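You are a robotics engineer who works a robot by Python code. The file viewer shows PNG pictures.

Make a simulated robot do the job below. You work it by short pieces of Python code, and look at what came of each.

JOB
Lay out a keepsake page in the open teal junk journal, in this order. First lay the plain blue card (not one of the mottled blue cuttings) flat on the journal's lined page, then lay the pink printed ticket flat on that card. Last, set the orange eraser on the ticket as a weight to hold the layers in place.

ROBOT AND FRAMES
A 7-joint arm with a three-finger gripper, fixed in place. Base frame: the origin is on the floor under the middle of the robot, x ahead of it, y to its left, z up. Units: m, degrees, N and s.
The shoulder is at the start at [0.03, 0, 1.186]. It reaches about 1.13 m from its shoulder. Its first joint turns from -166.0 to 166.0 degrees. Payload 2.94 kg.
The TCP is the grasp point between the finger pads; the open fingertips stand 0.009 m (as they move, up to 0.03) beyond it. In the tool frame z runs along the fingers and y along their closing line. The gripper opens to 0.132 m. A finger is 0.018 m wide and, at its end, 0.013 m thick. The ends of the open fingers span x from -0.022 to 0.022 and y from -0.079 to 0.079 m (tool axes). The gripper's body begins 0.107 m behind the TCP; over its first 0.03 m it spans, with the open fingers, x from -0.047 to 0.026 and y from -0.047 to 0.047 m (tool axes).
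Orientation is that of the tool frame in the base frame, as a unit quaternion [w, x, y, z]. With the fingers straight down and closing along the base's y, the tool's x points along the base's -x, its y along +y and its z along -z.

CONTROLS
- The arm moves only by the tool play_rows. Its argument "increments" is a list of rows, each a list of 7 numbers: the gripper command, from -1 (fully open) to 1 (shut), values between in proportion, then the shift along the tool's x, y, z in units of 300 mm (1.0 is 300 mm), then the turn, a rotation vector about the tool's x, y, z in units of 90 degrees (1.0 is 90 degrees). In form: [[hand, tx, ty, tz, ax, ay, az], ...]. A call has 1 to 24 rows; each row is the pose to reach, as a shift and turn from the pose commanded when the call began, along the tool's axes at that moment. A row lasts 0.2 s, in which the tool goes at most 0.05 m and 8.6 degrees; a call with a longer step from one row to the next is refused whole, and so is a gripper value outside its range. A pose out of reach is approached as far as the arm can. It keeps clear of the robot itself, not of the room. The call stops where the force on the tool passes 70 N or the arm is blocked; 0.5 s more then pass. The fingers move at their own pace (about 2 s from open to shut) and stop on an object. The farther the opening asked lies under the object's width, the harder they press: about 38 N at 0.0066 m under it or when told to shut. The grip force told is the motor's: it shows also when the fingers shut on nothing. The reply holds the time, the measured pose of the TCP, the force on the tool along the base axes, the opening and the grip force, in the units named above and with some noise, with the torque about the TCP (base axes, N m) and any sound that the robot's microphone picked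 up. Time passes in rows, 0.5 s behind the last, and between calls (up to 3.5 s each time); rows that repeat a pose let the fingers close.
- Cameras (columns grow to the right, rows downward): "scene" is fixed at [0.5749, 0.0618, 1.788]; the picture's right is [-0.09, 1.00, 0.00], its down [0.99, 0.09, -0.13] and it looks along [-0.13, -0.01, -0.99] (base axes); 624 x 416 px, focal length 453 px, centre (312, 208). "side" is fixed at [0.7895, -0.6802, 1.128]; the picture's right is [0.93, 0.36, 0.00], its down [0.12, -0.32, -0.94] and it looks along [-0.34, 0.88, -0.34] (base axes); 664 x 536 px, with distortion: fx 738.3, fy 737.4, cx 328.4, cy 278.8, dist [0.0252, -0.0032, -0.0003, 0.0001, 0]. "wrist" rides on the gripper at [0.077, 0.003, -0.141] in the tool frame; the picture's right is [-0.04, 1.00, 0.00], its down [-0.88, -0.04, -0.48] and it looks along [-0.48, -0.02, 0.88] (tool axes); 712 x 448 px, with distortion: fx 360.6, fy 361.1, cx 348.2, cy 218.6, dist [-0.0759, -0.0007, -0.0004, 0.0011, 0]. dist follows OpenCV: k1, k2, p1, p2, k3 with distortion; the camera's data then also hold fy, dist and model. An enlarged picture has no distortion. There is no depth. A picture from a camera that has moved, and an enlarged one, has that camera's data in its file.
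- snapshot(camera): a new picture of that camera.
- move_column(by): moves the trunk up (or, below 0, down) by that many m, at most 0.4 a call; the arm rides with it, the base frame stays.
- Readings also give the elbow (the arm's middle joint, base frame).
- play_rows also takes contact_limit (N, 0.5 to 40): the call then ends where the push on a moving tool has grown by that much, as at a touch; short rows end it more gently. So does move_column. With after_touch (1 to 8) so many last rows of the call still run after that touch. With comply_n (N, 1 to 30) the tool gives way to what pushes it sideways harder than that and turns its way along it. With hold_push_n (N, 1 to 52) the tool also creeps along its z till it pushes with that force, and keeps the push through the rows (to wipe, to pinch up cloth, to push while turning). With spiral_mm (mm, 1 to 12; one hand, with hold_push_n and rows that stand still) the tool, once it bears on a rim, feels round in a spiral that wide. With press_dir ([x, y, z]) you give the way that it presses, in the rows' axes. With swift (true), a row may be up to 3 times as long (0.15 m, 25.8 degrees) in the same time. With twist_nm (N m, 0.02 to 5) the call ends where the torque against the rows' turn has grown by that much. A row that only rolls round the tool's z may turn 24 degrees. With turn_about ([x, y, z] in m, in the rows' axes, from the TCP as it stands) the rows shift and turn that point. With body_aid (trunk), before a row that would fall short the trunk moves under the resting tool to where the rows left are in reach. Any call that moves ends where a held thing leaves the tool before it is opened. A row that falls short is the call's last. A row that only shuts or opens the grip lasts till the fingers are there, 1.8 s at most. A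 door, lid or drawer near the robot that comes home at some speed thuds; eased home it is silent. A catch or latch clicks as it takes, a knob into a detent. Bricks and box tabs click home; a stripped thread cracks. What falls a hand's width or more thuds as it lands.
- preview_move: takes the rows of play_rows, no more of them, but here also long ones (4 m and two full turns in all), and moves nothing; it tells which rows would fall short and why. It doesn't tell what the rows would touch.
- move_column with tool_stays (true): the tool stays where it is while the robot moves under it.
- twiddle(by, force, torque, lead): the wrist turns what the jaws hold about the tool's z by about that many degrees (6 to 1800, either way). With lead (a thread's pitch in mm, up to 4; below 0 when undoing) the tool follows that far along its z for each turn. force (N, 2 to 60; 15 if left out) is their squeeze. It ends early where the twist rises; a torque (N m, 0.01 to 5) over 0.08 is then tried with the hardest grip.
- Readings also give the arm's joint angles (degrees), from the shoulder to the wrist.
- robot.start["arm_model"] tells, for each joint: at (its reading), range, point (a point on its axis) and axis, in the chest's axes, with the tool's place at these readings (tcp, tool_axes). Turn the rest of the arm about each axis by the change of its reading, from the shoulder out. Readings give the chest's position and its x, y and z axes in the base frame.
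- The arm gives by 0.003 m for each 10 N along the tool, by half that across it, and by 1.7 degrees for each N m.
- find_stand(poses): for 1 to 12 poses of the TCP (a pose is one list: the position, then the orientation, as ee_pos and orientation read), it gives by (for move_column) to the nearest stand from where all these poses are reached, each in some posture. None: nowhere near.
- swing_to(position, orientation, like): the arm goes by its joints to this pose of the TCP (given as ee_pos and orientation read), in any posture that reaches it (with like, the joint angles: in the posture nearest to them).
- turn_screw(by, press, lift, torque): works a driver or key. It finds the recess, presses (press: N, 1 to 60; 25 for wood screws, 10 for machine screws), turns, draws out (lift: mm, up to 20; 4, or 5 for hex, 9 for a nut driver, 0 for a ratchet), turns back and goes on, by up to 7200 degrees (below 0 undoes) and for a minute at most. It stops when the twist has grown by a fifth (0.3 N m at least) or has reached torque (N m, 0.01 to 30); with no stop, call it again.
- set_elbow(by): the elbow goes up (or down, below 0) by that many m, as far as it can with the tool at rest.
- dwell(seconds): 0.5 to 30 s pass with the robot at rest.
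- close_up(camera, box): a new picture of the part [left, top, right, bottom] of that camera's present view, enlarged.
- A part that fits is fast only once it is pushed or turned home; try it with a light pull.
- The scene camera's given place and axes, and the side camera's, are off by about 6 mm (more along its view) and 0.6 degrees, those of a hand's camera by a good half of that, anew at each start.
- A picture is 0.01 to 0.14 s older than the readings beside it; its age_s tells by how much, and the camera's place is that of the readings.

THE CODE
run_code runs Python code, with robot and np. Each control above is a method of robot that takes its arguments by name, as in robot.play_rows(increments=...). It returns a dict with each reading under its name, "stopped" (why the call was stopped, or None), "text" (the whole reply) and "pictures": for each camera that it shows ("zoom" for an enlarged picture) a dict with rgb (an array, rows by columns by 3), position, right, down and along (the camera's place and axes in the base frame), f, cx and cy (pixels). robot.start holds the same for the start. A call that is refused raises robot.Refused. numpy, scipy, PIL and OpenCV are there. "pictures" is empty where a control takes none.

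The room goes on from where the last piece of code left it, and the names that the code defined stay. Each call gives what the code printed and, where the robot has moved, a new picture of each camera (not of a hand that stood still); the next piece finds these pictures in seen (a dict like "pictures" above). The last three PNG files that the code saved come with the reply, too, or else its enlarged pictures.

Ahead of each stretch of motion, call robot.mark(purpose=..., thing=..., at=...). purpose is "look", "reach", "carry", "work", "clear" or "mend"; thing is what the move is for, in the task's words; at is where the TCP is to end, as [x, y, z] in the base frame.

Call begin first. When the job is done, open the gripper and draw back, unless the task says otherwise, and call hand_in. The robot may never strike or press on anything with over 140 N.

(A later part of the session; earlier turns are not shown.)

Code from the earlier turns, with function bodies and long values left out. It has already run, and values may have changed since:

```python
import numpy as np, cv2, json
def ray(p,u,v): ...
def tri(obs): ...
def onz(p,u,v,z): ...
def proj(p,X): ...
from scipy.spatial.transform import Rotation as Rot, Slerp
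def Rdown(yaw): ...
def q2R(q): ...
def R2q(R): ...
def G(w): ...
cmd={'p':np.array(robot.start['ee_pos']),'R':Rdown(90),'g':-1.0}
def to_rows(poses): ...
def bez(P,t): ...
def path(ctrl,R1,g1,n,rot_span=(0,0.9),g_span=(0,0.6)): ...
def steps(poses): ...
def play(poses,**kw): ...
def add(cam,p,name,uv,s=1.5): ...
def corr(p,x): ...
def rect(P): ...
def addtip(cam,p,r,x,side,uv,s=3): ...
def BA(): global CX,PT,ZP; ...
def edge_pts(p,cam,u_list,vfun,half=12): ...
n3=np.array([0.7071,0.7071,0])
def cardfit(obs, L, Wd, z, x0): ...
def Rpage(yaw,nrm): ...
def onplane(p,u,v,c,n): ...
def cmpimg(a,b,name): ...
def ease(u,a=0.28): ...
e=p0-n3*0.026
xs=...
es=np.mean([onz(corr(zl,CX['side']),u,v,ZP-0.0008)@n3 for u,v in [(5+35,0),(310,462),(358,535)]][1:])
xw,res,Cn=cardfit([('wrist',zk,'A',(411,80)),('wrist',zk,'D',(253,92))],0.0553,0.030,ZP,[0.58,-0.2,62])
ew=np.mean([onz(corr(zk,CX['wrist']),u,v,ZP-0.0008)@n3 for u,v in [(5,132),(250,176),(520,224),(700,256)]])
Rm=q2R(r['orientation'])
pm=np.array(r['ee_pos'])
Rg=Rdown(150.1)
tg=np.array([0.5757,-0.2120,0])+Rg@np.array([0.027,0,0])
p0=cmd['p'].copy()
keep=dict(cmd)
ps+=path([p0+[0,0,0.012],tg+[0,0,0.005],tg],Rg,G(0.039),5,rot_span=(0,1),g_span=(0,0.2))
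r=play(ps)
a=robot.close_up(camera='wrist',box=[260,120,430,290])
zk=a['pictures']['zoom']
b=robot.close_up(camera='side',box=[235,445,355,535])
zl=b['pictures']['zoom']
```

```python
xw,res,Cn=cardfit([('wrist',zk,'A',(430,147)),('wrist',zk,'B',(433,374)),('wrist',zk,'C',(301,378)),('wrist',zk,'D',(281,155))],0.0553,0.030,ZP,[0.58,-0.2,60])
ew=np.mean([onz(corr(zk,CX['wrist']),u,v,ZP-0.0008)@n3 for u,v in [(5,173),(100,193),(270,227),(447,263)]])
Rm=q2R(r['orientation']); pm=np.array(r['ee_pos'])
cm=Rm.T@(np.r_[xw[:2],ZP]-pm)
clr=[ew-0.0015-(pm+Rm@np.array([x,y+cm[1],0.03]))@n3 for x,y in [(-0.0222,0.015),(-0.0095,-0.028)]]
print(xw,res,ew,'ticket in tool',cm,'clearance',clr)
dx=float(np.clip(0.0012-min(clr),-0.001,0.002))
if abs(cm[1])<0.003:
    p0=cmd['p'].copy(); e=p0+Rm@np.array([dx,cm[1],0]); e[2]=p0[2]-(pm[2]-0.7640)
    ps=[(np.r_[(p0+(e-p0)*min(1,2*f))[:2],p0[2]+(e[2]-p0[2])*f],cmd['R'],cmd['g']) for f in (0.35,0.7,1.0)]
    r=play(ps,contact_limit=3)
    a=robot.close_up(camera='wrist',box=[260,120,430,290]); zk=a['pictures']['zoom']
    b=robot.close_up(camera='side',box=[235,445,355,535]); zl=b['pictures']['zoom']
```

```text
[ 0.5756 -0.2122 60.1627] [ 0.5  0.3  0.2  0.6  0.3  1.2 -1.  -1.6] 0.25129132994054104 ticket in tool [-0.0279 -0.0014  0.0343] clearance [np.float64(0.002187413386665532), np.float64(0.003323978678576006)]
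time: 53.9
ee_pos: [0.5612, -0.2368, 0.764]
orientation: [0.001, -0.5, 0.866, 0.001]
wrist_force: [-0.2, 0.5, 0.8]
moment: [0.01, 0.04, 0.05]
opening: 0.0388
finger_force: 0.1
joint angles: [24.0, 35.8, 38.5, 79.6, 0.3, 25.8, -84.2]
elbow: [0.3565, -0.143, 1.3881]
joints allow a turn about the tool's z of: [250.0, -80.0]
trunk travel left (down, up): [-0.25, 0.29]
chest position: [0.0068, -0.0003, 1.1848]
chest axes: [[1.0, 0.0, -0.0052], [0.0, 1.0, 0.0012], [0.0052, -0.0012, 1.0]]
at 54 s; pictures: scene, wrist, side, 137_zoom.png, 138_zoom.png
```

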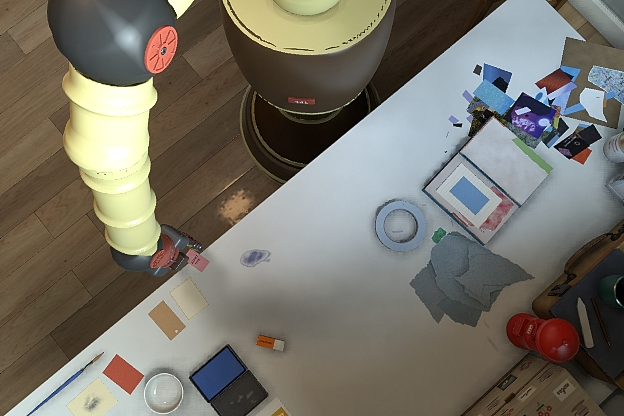

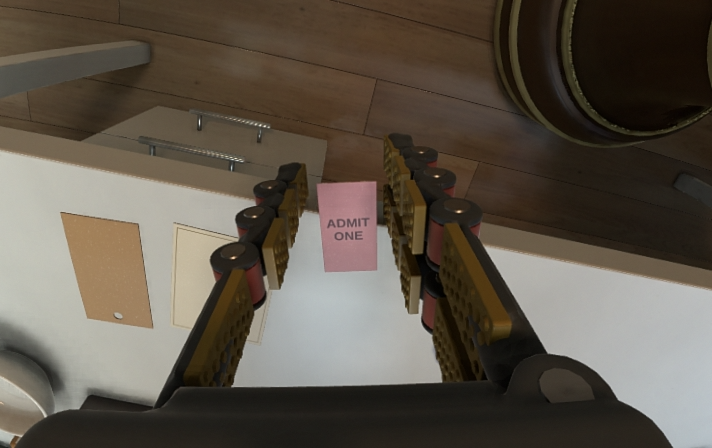

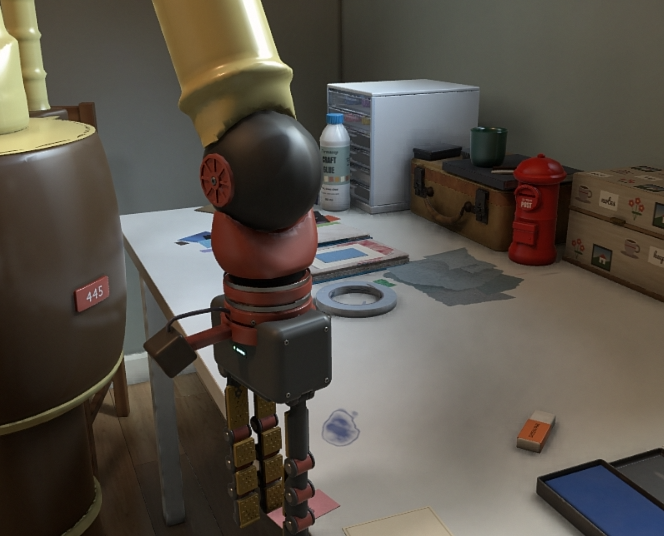

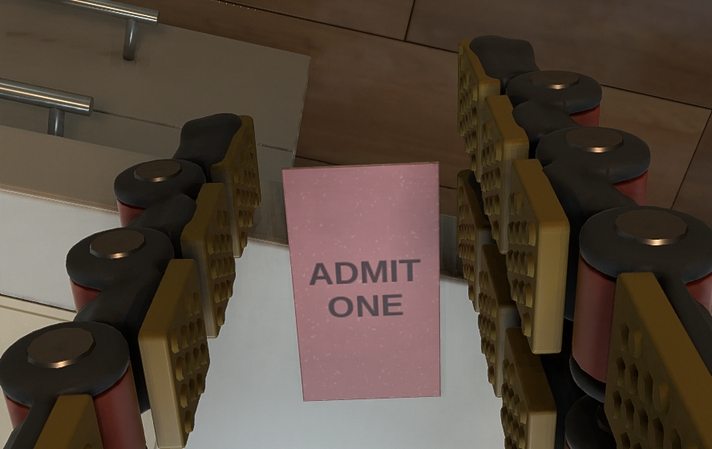

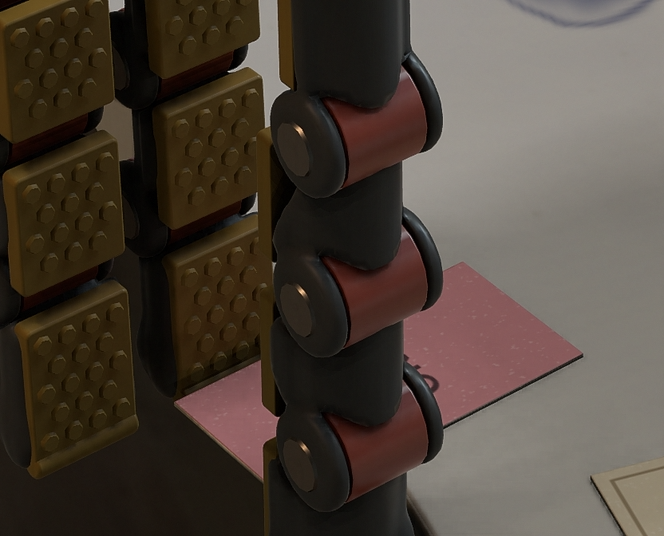

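```python
ps=[(cmd['p'],cmd['R'],G(0.0270))]*2
r=play(ps)
a=robot.close_up(camera='wrist',box=[260,120,430,290]); zk=a['pictures']['zoom']
b=robot.close_up(camera='side',box=[235,445,355,535]); zl=b['pictures']['zoom']
```

```text
time: 54.8
ee_pos: [0.562, -0.2348, 0.7635]
orientation: [0.0, -0.5, 0.866, 0.002]
wrist_force: [-0.7, 0.2, 0.3]
mean force: [-0.2, 0.09, 0.21]
moment: [0.01, -0.02, -0.02]
opening: 0.0299
finger_force: 10.5
joint angles: [24.0, 36.0, 38.4, 79.4, 0.4, 26.0, -84.2]
elbow: [0.3573, -0.1473, 1.3862]
joints allow a turn about the tool's z of: [250.0, -80.0]
trunk travel left (down, up): [-0.25, 0.29]
chest position: [0.0067, -0.0003, 1.1848]
chest axes: [[1.0, 0.0, -0.0051], [0.0, 1.0, 0.0011], [0.0051, -0.0011, 1.0]]
at 55 s; pictures: scene, wrist, side, 141_zoom.png, 142_zoom.png
```

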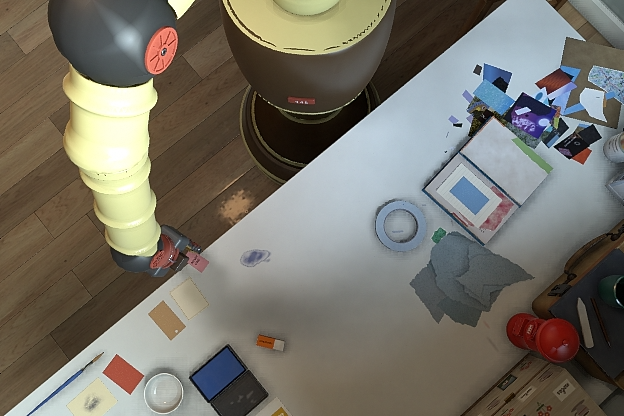

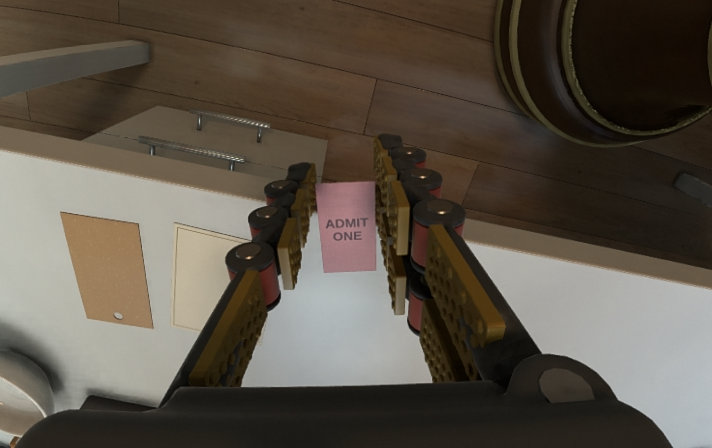

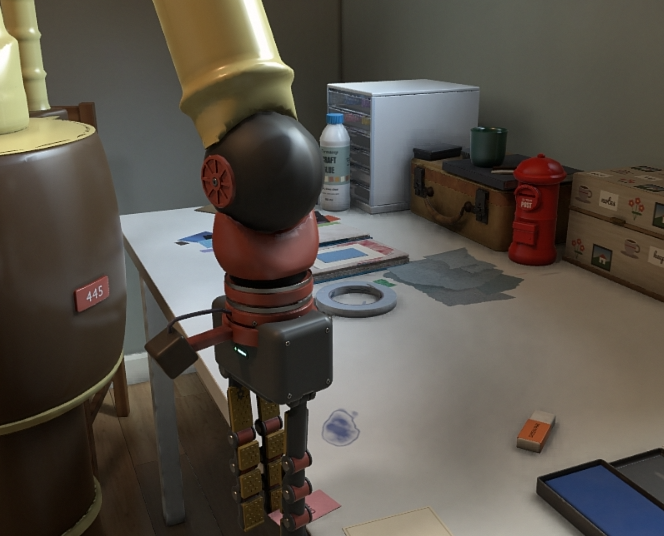

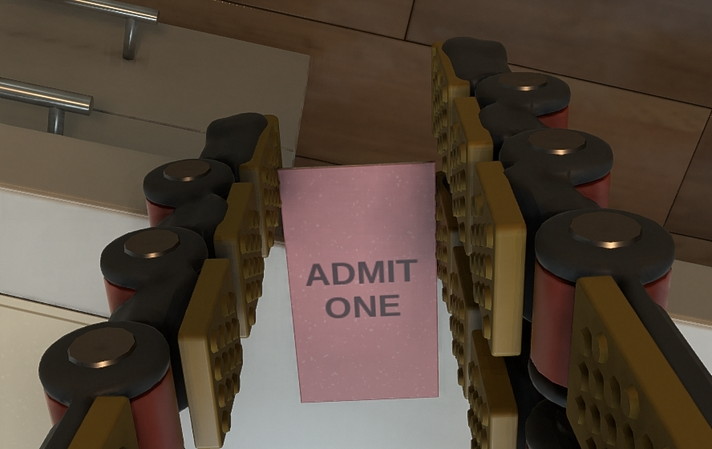

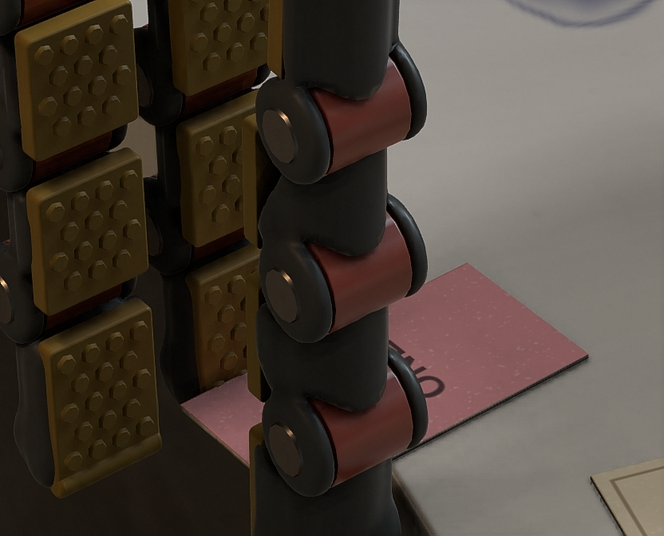

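```python
zk_grip=zk
robot.mark(purpose='carry',thing='pink printed ticket',at=[0.360,0.381,0.788])
p0=cmd['p'].copy()
ps=[(p0+[0,0,0.004],cmd['R'],cmd['g']),(p0+[0,0,0.012],cmd['R'],cmd['g']),(p0+[0.001,0.004,0.021],cmd['R'],cmd['g']),(p0+[0.001,0.012,0.028],cmd['R'],cmd['g'])]
r=play(ps)
a=robot.close_up(camera='wrist',box=[260,120,430,290]); zk=a['pictures']['zoom']
c=robot.close_up(camera='scene',box=[415,145,535,250]); zn2=c['pictures']['zoom']
b=robot.close_up(camera='side',box=[295,235,385,285]); zo2=b['pictures']['zoom']
```

```text
time: 56.0
ee_pos: [0.5626, -0.224, 0.7891]
orientation: [0.0, -0.499, 0.866, 0.001]
wrist_force: [0.3, 0.3, 0.3]
moment: [-0.02, 0.02, -0.01]
opening: 0.0299
finger_force: 10.7
joint angles: [22.8, 32.7, 38.0, 81.6, 0.3, 27.5, -83.0]
elbow: [0.3489, -0.1356, 1.4096]
joints allow a turn about the tool's z of: [250.0, -90.0]
trunk travel left (down, up): [-0.25, 0.29]
chest position: [0.0057, -0.0002, 1.1855]
chest axes: [[1.0, -0.0001, -0.005], [0.0001, 1.0, 0.0006], [0.005, -0.0006, 1.0]]
at 56 s; pictures: scene, wrist, side, 145_zoom.png, 146_zoom.png, 147_zoom.png
```

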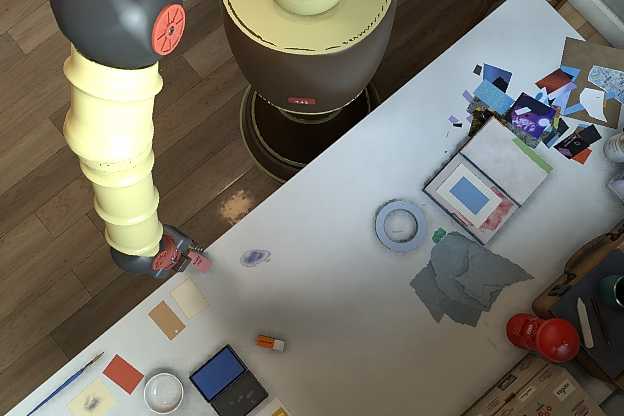

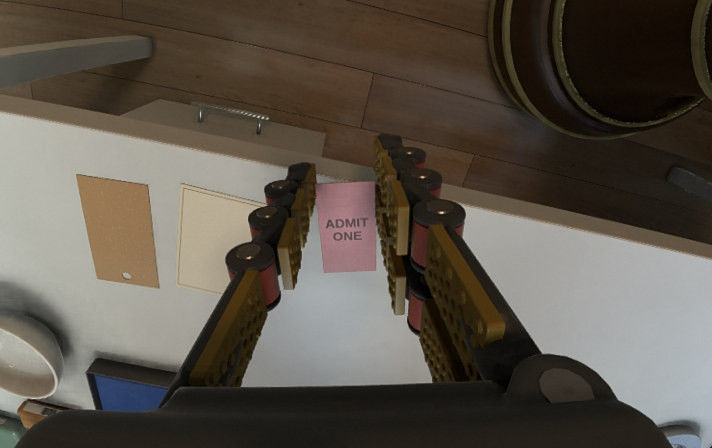

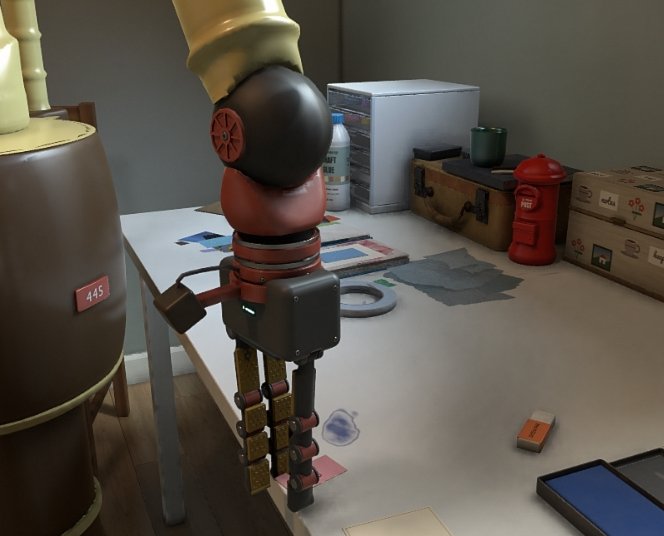

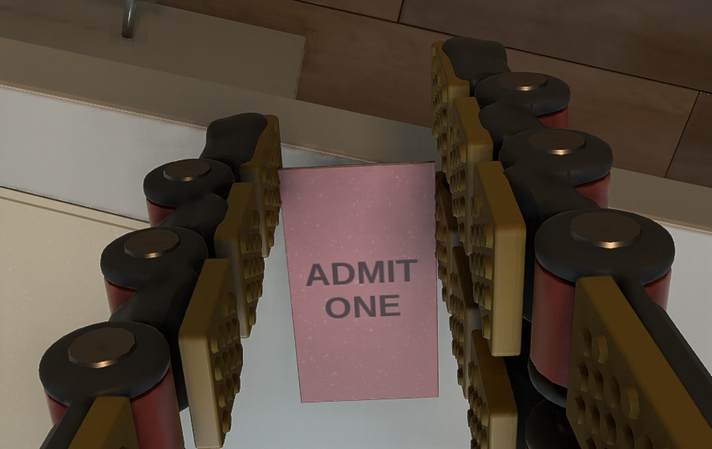

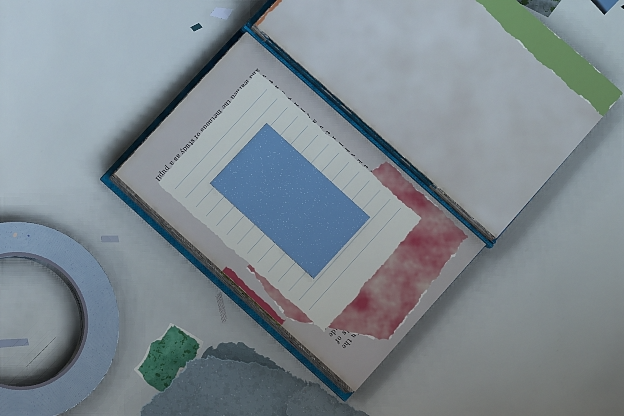

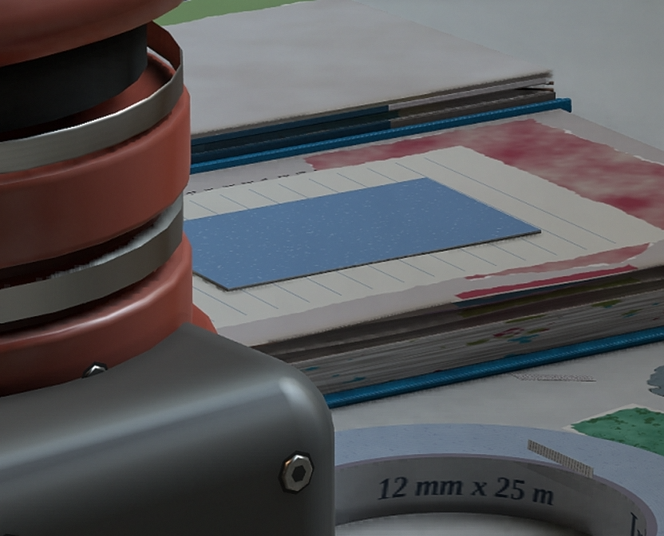

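```python
K={}
for k,(a_,b_) in {'B':((370,217),(425,177)),'C':((315,278),(541,231)),'D':((210,183),(223,289)),'L2':((421,216),(462,146))}.items():
    X,e=tri([(corr(zn2,CX['scene']),*a_),(corr(zo2,CX['side']),*b_)]); K[k]=X; print(k,X,e)
nr=np.cross(K['C']-K['D'],K['B']-K['C']); nr/=np.linalg.norm(nr); print(nr,np.degrees(np.arccos(nr[2])))
cardc=(K['B']+K['D'])/2; ang=np.degrees(np.arctan2(*(K['C']-K['D'])[[1,0]])); print(cardc,ang)
s=np.radians(2.0); nrm2=np.array([-0.785*np.sin(s),0.62*np.sin(s),np.cos(s)])
Rp=Rpage(141.0,nrm2)
cardc2=np.array([0.3772,0.4020,cardc[2]])
touch=cardc2+Rp@np.array([0.0272,0,-0.0310]); hov=touch+nrm2*0.016; print(touch)
cmd['p']=np.array([0.5626,-0.2236,0.7900]); cmd['R']=Rdown(150.0)
robot.mark(purpose='carry',thing='pink printed ticket',at=[float(x) for x in touch])
p0=cmd['p'].copy()
ps=path([p0+[0,0.04,0.07],[0.50,0.10,0.87],hov+[0.015,-0.04,0.08],hov+[0,0,0.07],hov],Rp,cmd['g'],21,rot_span=(0.1,0.9))
print(steps(ps)); print(robot.preview_move(increments=to_rows(ps))['text'])
r=play(ps)
a=robot.close_up(camera='wrist',box=[250,120,440,300]); zk=a['pictures']['zoom']
b=robot.close_up(camera='side',box=[290,225,380,285]); zl=b['pictures']['zoom']
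```

```text
B [0.3817 0.4498 0.755 ] [0.3, 0.3]
C [0.4203 0.4191 0.7555] [0.4, 0.4]
D [0.369  0.3559 0.7558] [0.2, 0.2]
L2 [0.3792 0.4801 0.7535] [1.2, 1.2]
[-0.0054  0.0091  0.9999] 0.6051452710607511
[0.3753 0.4028 0.7554] 50.945362304896044
[0.3592 0.3815 0.7864]
(np.float64(0.04558672364196128), np.float64(0.7622064398587327))
every row is in reach
time: 61.4
ee_pos: [0.3603, 0.3814, 0.8046]
orientation: [0.007, -0.431, 0.902, -0.017]
wrist_force: [0.1, 0.0, 0.7]
moment: [0.01, -0.01, -0.02]
opening: 0.0299
finger_force: 10.9
joint angles: [-50.3, 22.6, 43.8, 91.9, -5.7, 21.5, 4.4]
elbow: [0.2258, 0.2379, 1.4428]
joints allow a turn about the tool's z of: [160.0, -170.0]
trunk travel left (down, up): [-0.25, 0.29]
chest position: [0.0052, 0.0046, 1.185]
chest axes: [[1.0, 0.0, -0.0033], [0.0, 1.0, -0.0042], [0.0033, 0.0042, 1.0]]
at 61 s; pictures: scene, wrist, side, 151_zoom.png, 152_zoom.png
```

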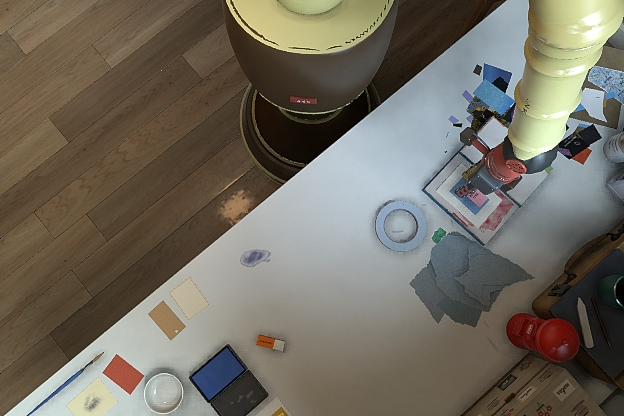

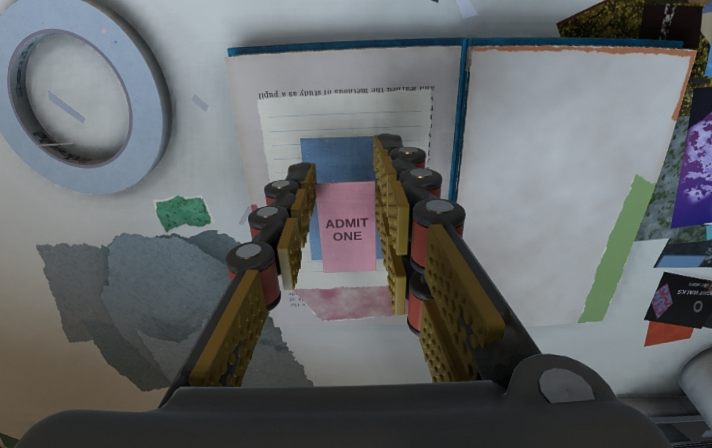

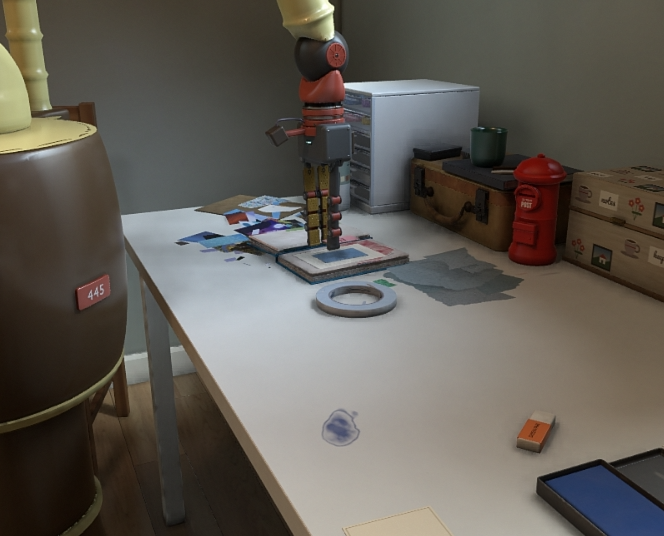

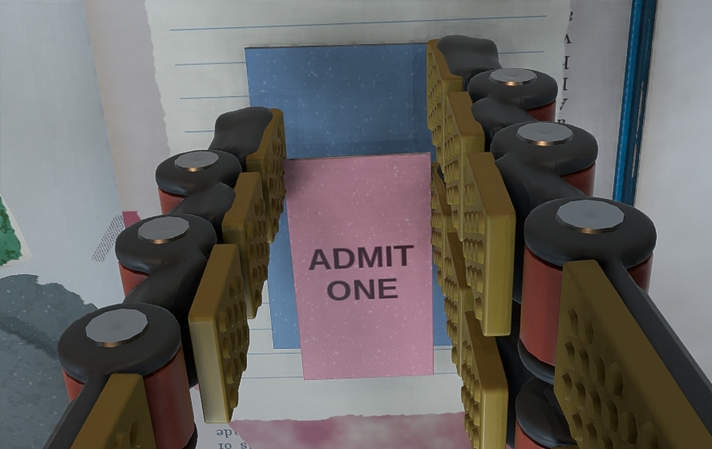

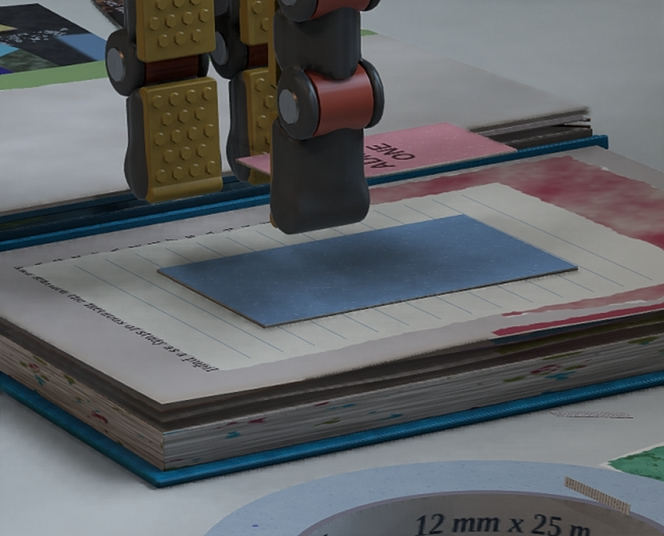

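```python
xw,res,Cn=cardfit([('wrist',zk,'D',(245,47)),('wrist',zk,'C',(273,348))],0.0805,0.050,0.7555,[0.376,0.403,51])
Rm=q2R(r['orientation']); pm=np.array(r['ee_pos'])
cm=Rm.T@(np.r_[xw[:2],0.7555]-pm); print(xw,res,cm)
# ticket pose in the tool, 25 mm beyond the TCP
pw=corr(zk,CX['wrist']); Tk=[onplane(pw,u,v,pm+Rm[:,2]*0.0248,Rm[:,2]) for u,v in [(430,153),(433,375),(304,380),(284,159)]]
tr=rect(Tk); tm=Rm.T@(tr[0]-pm); print(tr,tm)
shift=np.array([cm[0]-tm[0],cm[1]-tm[1],0]); dang=xw[2]-tr[3]; print(shift,dang)
if np.linalg.norm(shift)<0.008 and abs(dang)<4:
    p0=cmd['p'].copy(); R=cmd['R']; dz=pm[2]-0.7876
    R2=Rot.from_rotvec(-R[:,2]*np.radians(dang)).as_matrix()@R
    corrp=R@tm-R2@tm
    ps=[(p0+(R@shift+corrp)*min(1,f*1.6)+R[:,2]*dz*f,R2,cmd['g']) for f in (0.3,0.6,0.8,0.92,1.0)]
    r=play(ps,contact_limit=2)
    b=robot.close_up(camera='side',box=[290,225,380,285]); zl=b['pictures']['zoom']
```

```text
[ 0.3777  0.4006 50.4485] [ 0.   0.6  0.  -0.8] [-0.026   0.0004  0.0491]
(array([0.3794, 0.404 , 0.7797]), np.float64(0.05621325282565063), np.float64(0.030073142531830438), np.float64(51.38514095460856), np.float64(-38.374519813433196)) [-0.0296  0.0003  0.0248]
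[0.0037 0.0001 0.    ] -0.9366240821425578
time: 62.8
ee_pos: [0.3575, 0.3803, 0.7879]
orientation: [0.006, -0.423, 0.906, -0.017]
wrist_force: [0.5, 0.2, 0.3]
moment: [-0.03, 0.03, 0.01]
opening: 0.0299
finger_force: 10.6
joint angles: [-50.3, 24.3, 44.6, 91.0, -6.1, 20.1, 5.9]
elbow: [0.2346, 0.2427, 1.432]
joints allow a turn about the tool's z of: [160.0, -180.0]
trunk travel left (down, up): [-0.25, 0.29]
chest position: [0.0052, 0.0047, 1.185]
chest axes: [[1.0, 0.0, -0.0033], [0.0, 1.0, -0.0043], [0.0033, 0.0043, 1.0]]
at 63 s; pictures: scene, wrist, side, 155_zoom.png
```

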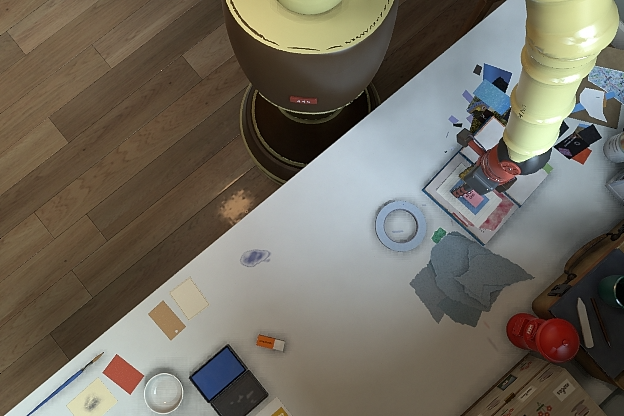

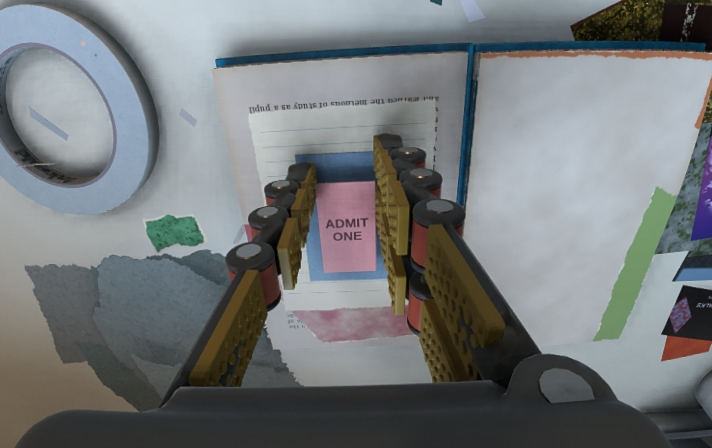

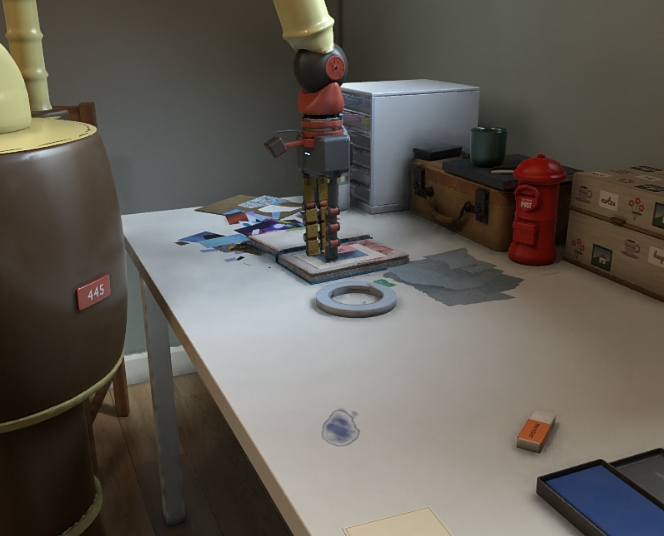

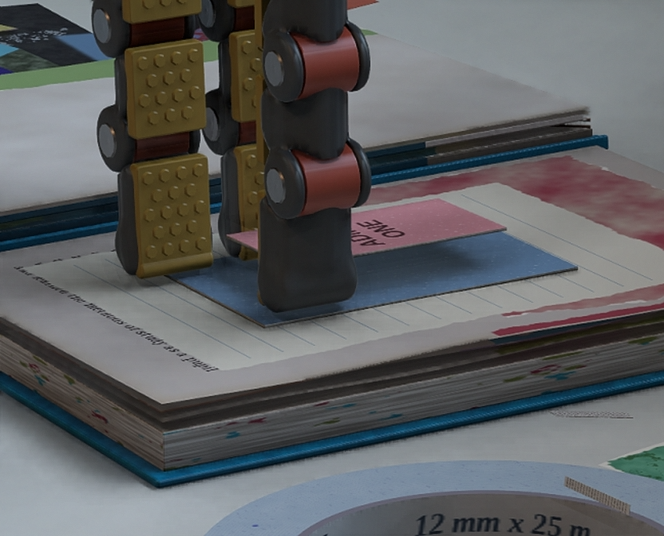

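```python
robot.mark(purpose='clear',thing='pink printed ticket',at=[0.3575,0.3803,0.788])
r=play([(cmd['p'],cmd['R'],G(0.040))]*2)
a=robot.close_up(camera='wrist',box=[250,120,440,300]); zk=a['pictures']['zoom']
b=robot.close_up(camera='side',box=[290,225,380,285]); zl=b['pictures']['zoom']
c=robot.close_up(camera='scene',box=[235,318,305,368]); zer=c['pictures']['zoom']
```

```text
time: 63.8
ee_pos: [0.3578, 0.38, 0.7879]
orientation: [0.006, -0.423, 0.906, -0.017]
wrist_force: [0.0, 0.2, 0.1]
mean force: [0.28, -0.13, 0.18]
moment: [-0.03, -0.02, 0.0]
opening: 0.0397
finger_force: 0.1
joint angles: [-50.2, 24.3, 44.5, 90.9, -6.0, 20.3, 5.7]
elbow: [0.2346, 0.2427, 1.432]
joints allow a turn about the tool's z of: [160.0, -180.0]
trunk travel left (down, up): [-0.25, 0.29]
chest position: [0.0053, 0.0046, 1.185]
chest axes: [[1.0, 0.0, -0.0033], [0.0, 1.0, -0.0042], [0.0033, 0.0042, 1.0]]
at 64 s; pictures: scene, wrist, side, 158_zoom.png, 159_zoom.png, 160_zoom.png
```

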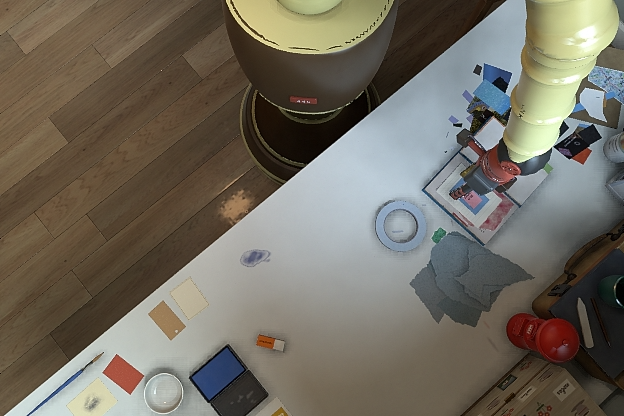

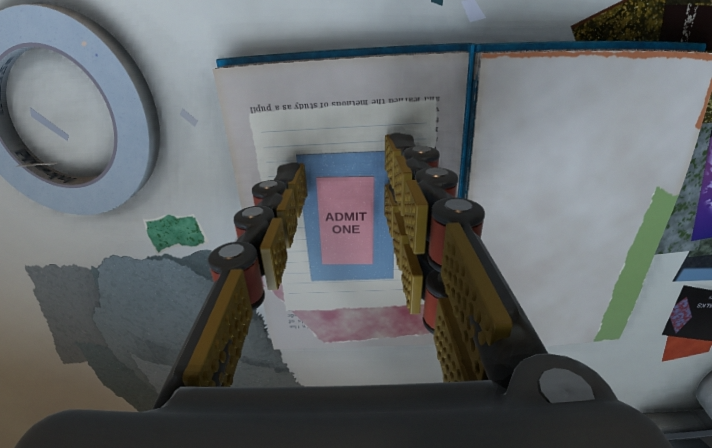

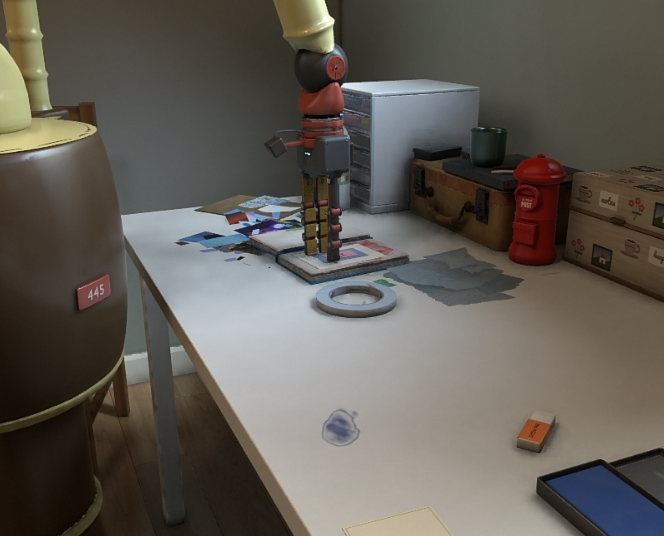

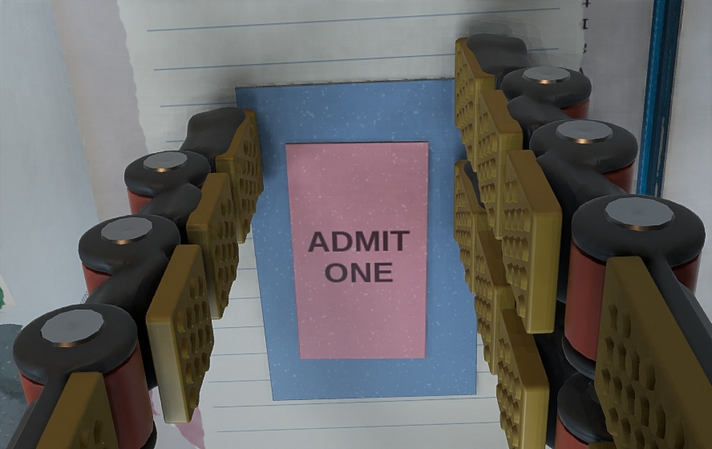

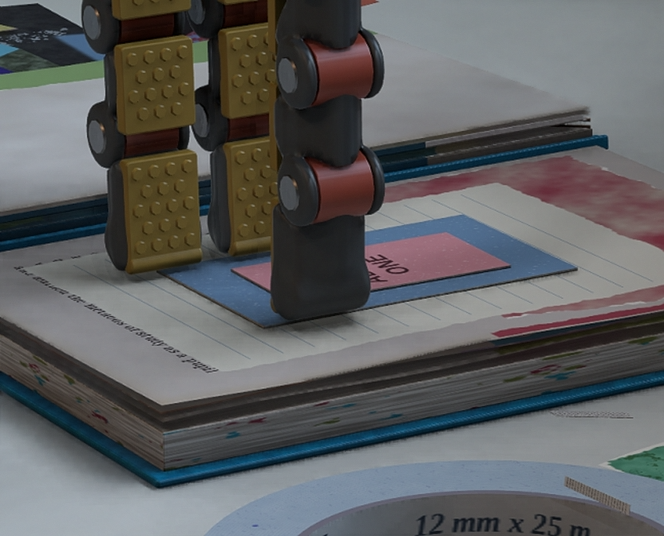

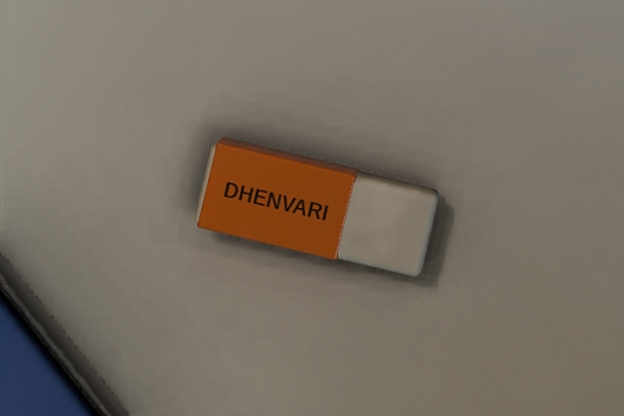

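```python
pw=corr(zk,CX['wrist'])
Tk=[onz(pw,u,v,0.7562) for u,v in [(428,142),(425,358),(301,358),(286,143)]]; tkp=rect(Tk); print('ticket',tkp)
print([PT[k] for k in ('e1','e2','e3','e4')])
ez=np.mean([PT[k][2] for k in ('e1','e2','e3','e4')])
Er=[onz(corr(zer,CX['scene']),u,v,ez) for u,v in [(213,143),(438,195),(420,278),(196,228)]]; er=rect(Er); print('eraser',er)
cmd['p']=np.array([0.3577,0.3801,0.7879]); cmd['R']=q2R(r['orientation'])
Re=Rdown(er[3]+90); ge=np.r_[er[0][:2],0.7715]; hov=ge+[0,0,0.022]
p0=cmd['p'].copy()
ps=path([p0+nrm2*0.10,p0+nrm2*0.09+[0.02,-0.02,0],[0.56,0.18,0.86],hov+[-0.03,0.04,0.07],hov+[0,0,0.05],hov],Re,G(0.042),19,rot_span=(0.15,0.9),g_span=(0.2,0.6))
print(steps(ps)); print(robot.preview_move(increments=to_rows(ps+[(ge,Re,0)]))['text'])
```

```text
ticket (array([0.3772, 0.3995, 0.7562]), np.float64(0.055125157535217295), np.float64(0.02972528536254435), np.float64(49.225630102080274), np.float64(-40.5179533336927))
[array([ 0.7289, -0.052 ,  0.7503]), array([ 0.751 , -0.0539,  0.7504]), array([ 0.7341, -0.0139,  0.7503]), array([ 0.7563, -0.0166,  0.7502])]
eraser (array([ 0.7445, -0.0232,  0.7503]), np.float64(0.06164765855732912), np.float64(0.0222283856568249), np.float64(82.47303114579104), np.float64(-6.628825393239755))
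(np.float64(0.04635997958201604), np.float64(3.16593248876445))
every row is in reach
at 64 s; pictures: scene, wrist, side
```

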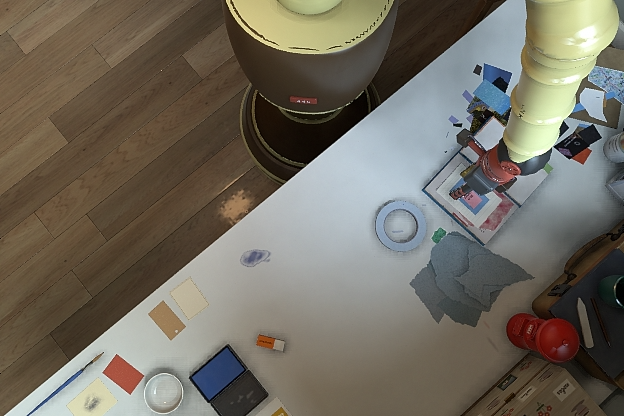

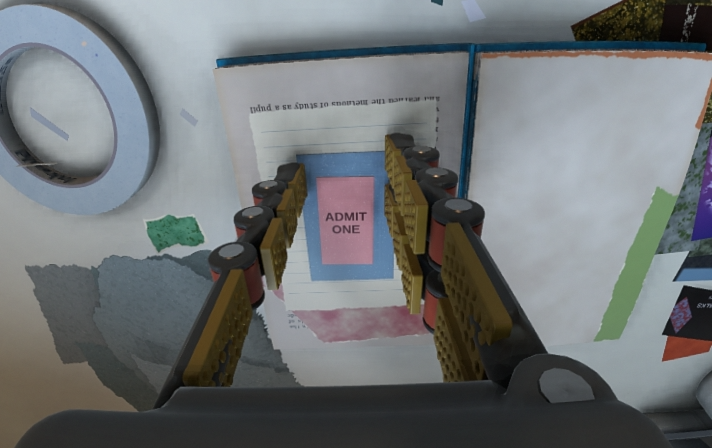

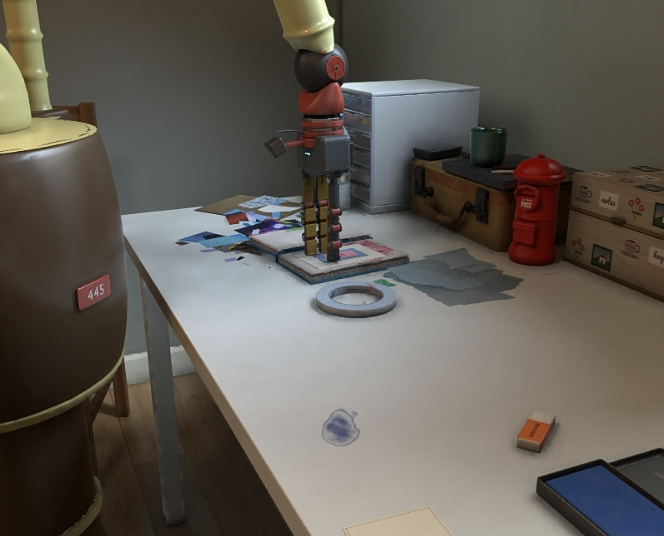

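```python
Re=Rdown(173.0)
ps=path([p0+nrm2*0.10,p0+nrm2*0.09+[0.02,-0.02,0],[0.56,0.18,0.86],hov+[-0.03,0.04,0.07],hov+[0,0,0.05],hov],Re,G(0.040),19,rot_span=(0.15,0.9),g_span=(0.2,0.6))
robot.mark(purpose='reach',thing='orange eraser',at=[float(x) for x in ge])
r=play(ps)
a=robot.close_up(camera='wrist',box=[260,80,430,250]); zk=a['pictures']['zoom']
b=robot.close_up(camera='side',box=[480,370,600,470]); zl=b['pictures']['zoom']
c=robot.close_up(camera='scene',box=[425,155,515,230]); zn2=c['pictures']['zoom']
```

```text
time: 67.9
ee_pos: [0.746, -0.026, 0.7906]
orientation: [0.003, -0.662, 0.749, 0.0]
wrist_force: [0.4, 0.4, -0.7]
moment: [-0.03, -0.03, -0.01]
opening: 0.0397
finger_force: 0.2
joint angles: [2.2, 49.8, 27.2, 60.3, 0.6, 42.0, -85.6]
elbow: [0.4286, -0.0174, 1.3415]
joints allow a turn about the tool's z of: [250.0, -80.0]
trunk travel left (down, up): [-0.25, 0.29]
chest position: [0.0073, 0.001, 1.1851]
chest axes: [[1.0, -0.0001, -0.0065], [0.0001, 1.0, -0.0008], [0.0065, 0.0008, 1.0]]
at 68 s; pictures: scene, wrist, side, 165_zoom.png, 166_zoom.png, 167_zoom.png
```

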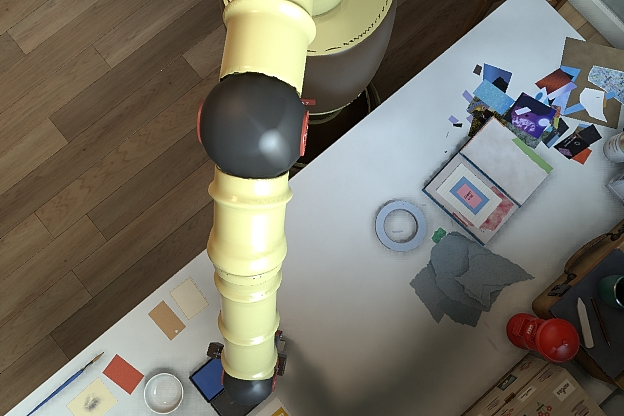

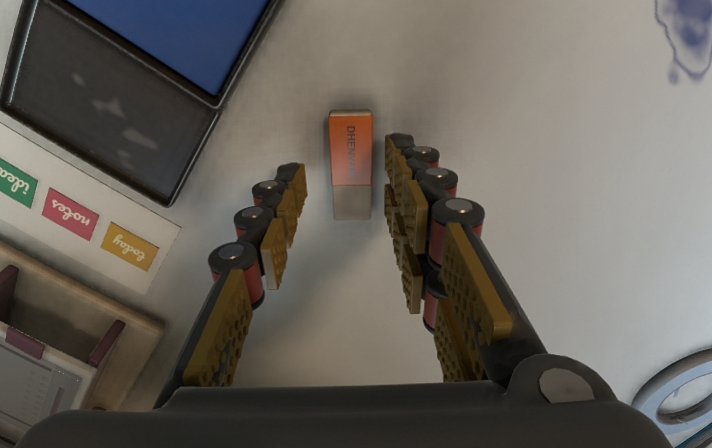

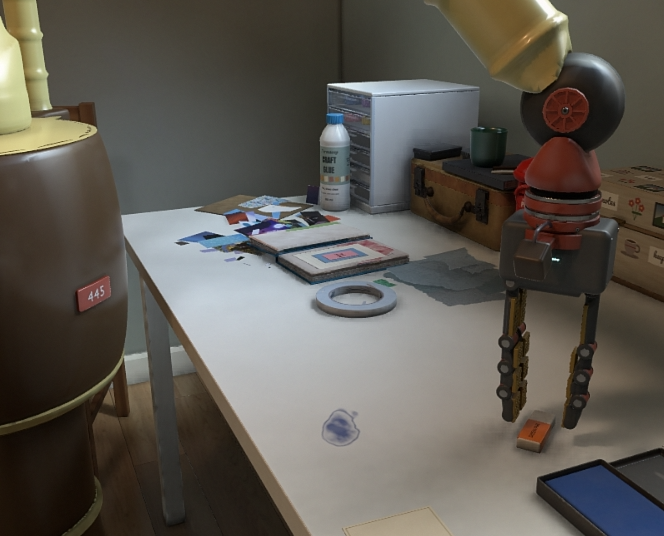

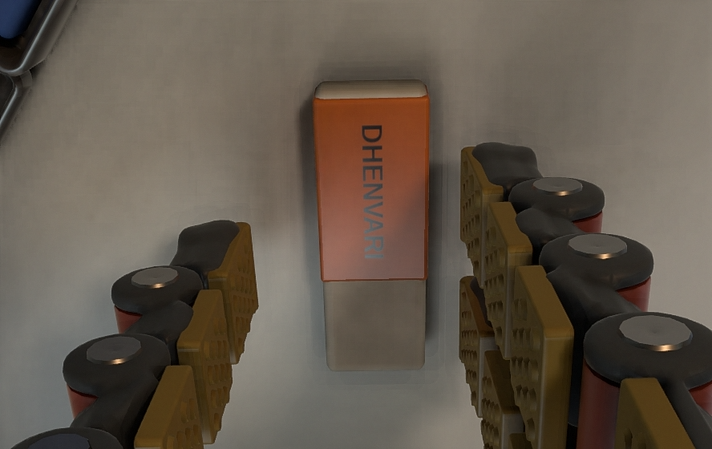

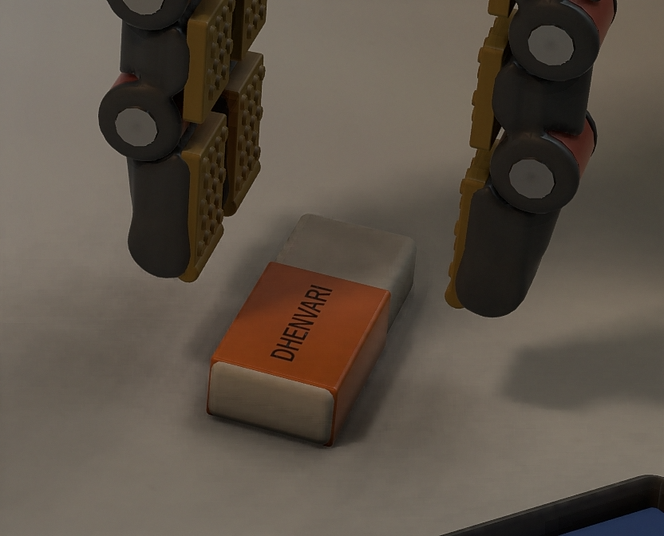

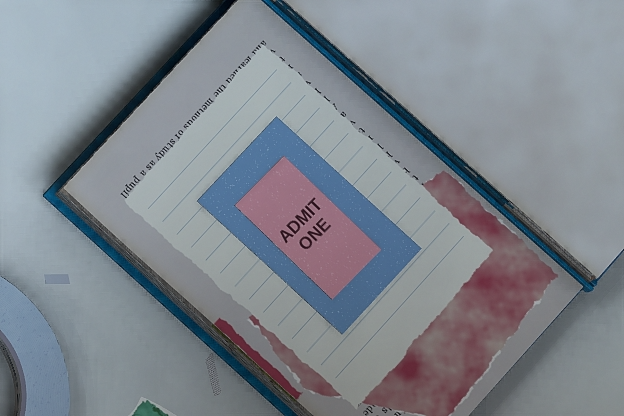

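```python
pw=corr(zk,CX['wrist']); Rm=q2R(r['orientation']); pm=np.array(r['ee_pos'])
Ew=[onz(pw,u,v,0.7500) for u,v in [(429,96),(425,369),(327,370),(314,98)]]; ew_=rect(Ew); em=Rm.T@(ew_[0]-pm); print(ew_,em)
cmd['p']=pm.copy(); cmd['R']=Rm
Re=Rdown(ew_[3]+90 if abs(ew_[3]-83)<3 else 173)
ge=np.r_[ew_[0][:2],0.7718]
robot.mark(purpose='reach',thing='orange eraser',at=[float(x) for x in ge])
if np.linalg.norm(em[:2])<0.007:
    ps=path([np.r_[ge[:2],0.785],ge],Re,G(0.036),4,rot_span=(0,0.7),g_span=(0,0.25))
    ps+=[(ge,Re,G(0.0185))]*2
    r=play(ps)
    a=robot.close_up(camera='wrist',box=[260,80,430,250]); zk=a['pictures']['zoom']
    b=robot.close_up(camera='side',box=[480,370,600,470]); zl=b['pictures']['zoom']
```

```text
(array([ 0.7424, -0.0235,  0.75  ]), np.float64(0.060341625663898044), np.float64(0.022082363098890643), np.float64(81.96100992392077), np.float64(-8.262153442713107)) [-0.0019  0.004   0.0406]
time: 70.4
ee_pos: [0.741, -0.0232, 0.7735]
orientation: [0.0, -0.655, 0.756, 0.001]
wrist_force: [-0.2, -0.3, 0.1]
mean force: [-0.27, -0.19, 0.12]
moment: [0.0, -0.04, 0.0]
opening: 0.0219
finger_force: 14.7
joint angles: [1.9, 51.1, 27.6, 59.9, 0.2, 41.2, -83.9]
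elbow: [0.4311, -0.0147, 1.332]
joints allow a turn about the tool's z of: [250.0, -80.0]
trunk travel left (down, up): [-0.25, 0.29]
chest position: [0.0073, 0.001, 1.1851]
chest axes: [[1.0, 0.0, -0.0066], [0.0, 1.0, -0.0007], [0.0066, 0.0007, 1.0]]
at 70 s; pictures: scene, wrist, side, 170_zoom.png, 171_zoom.png
```

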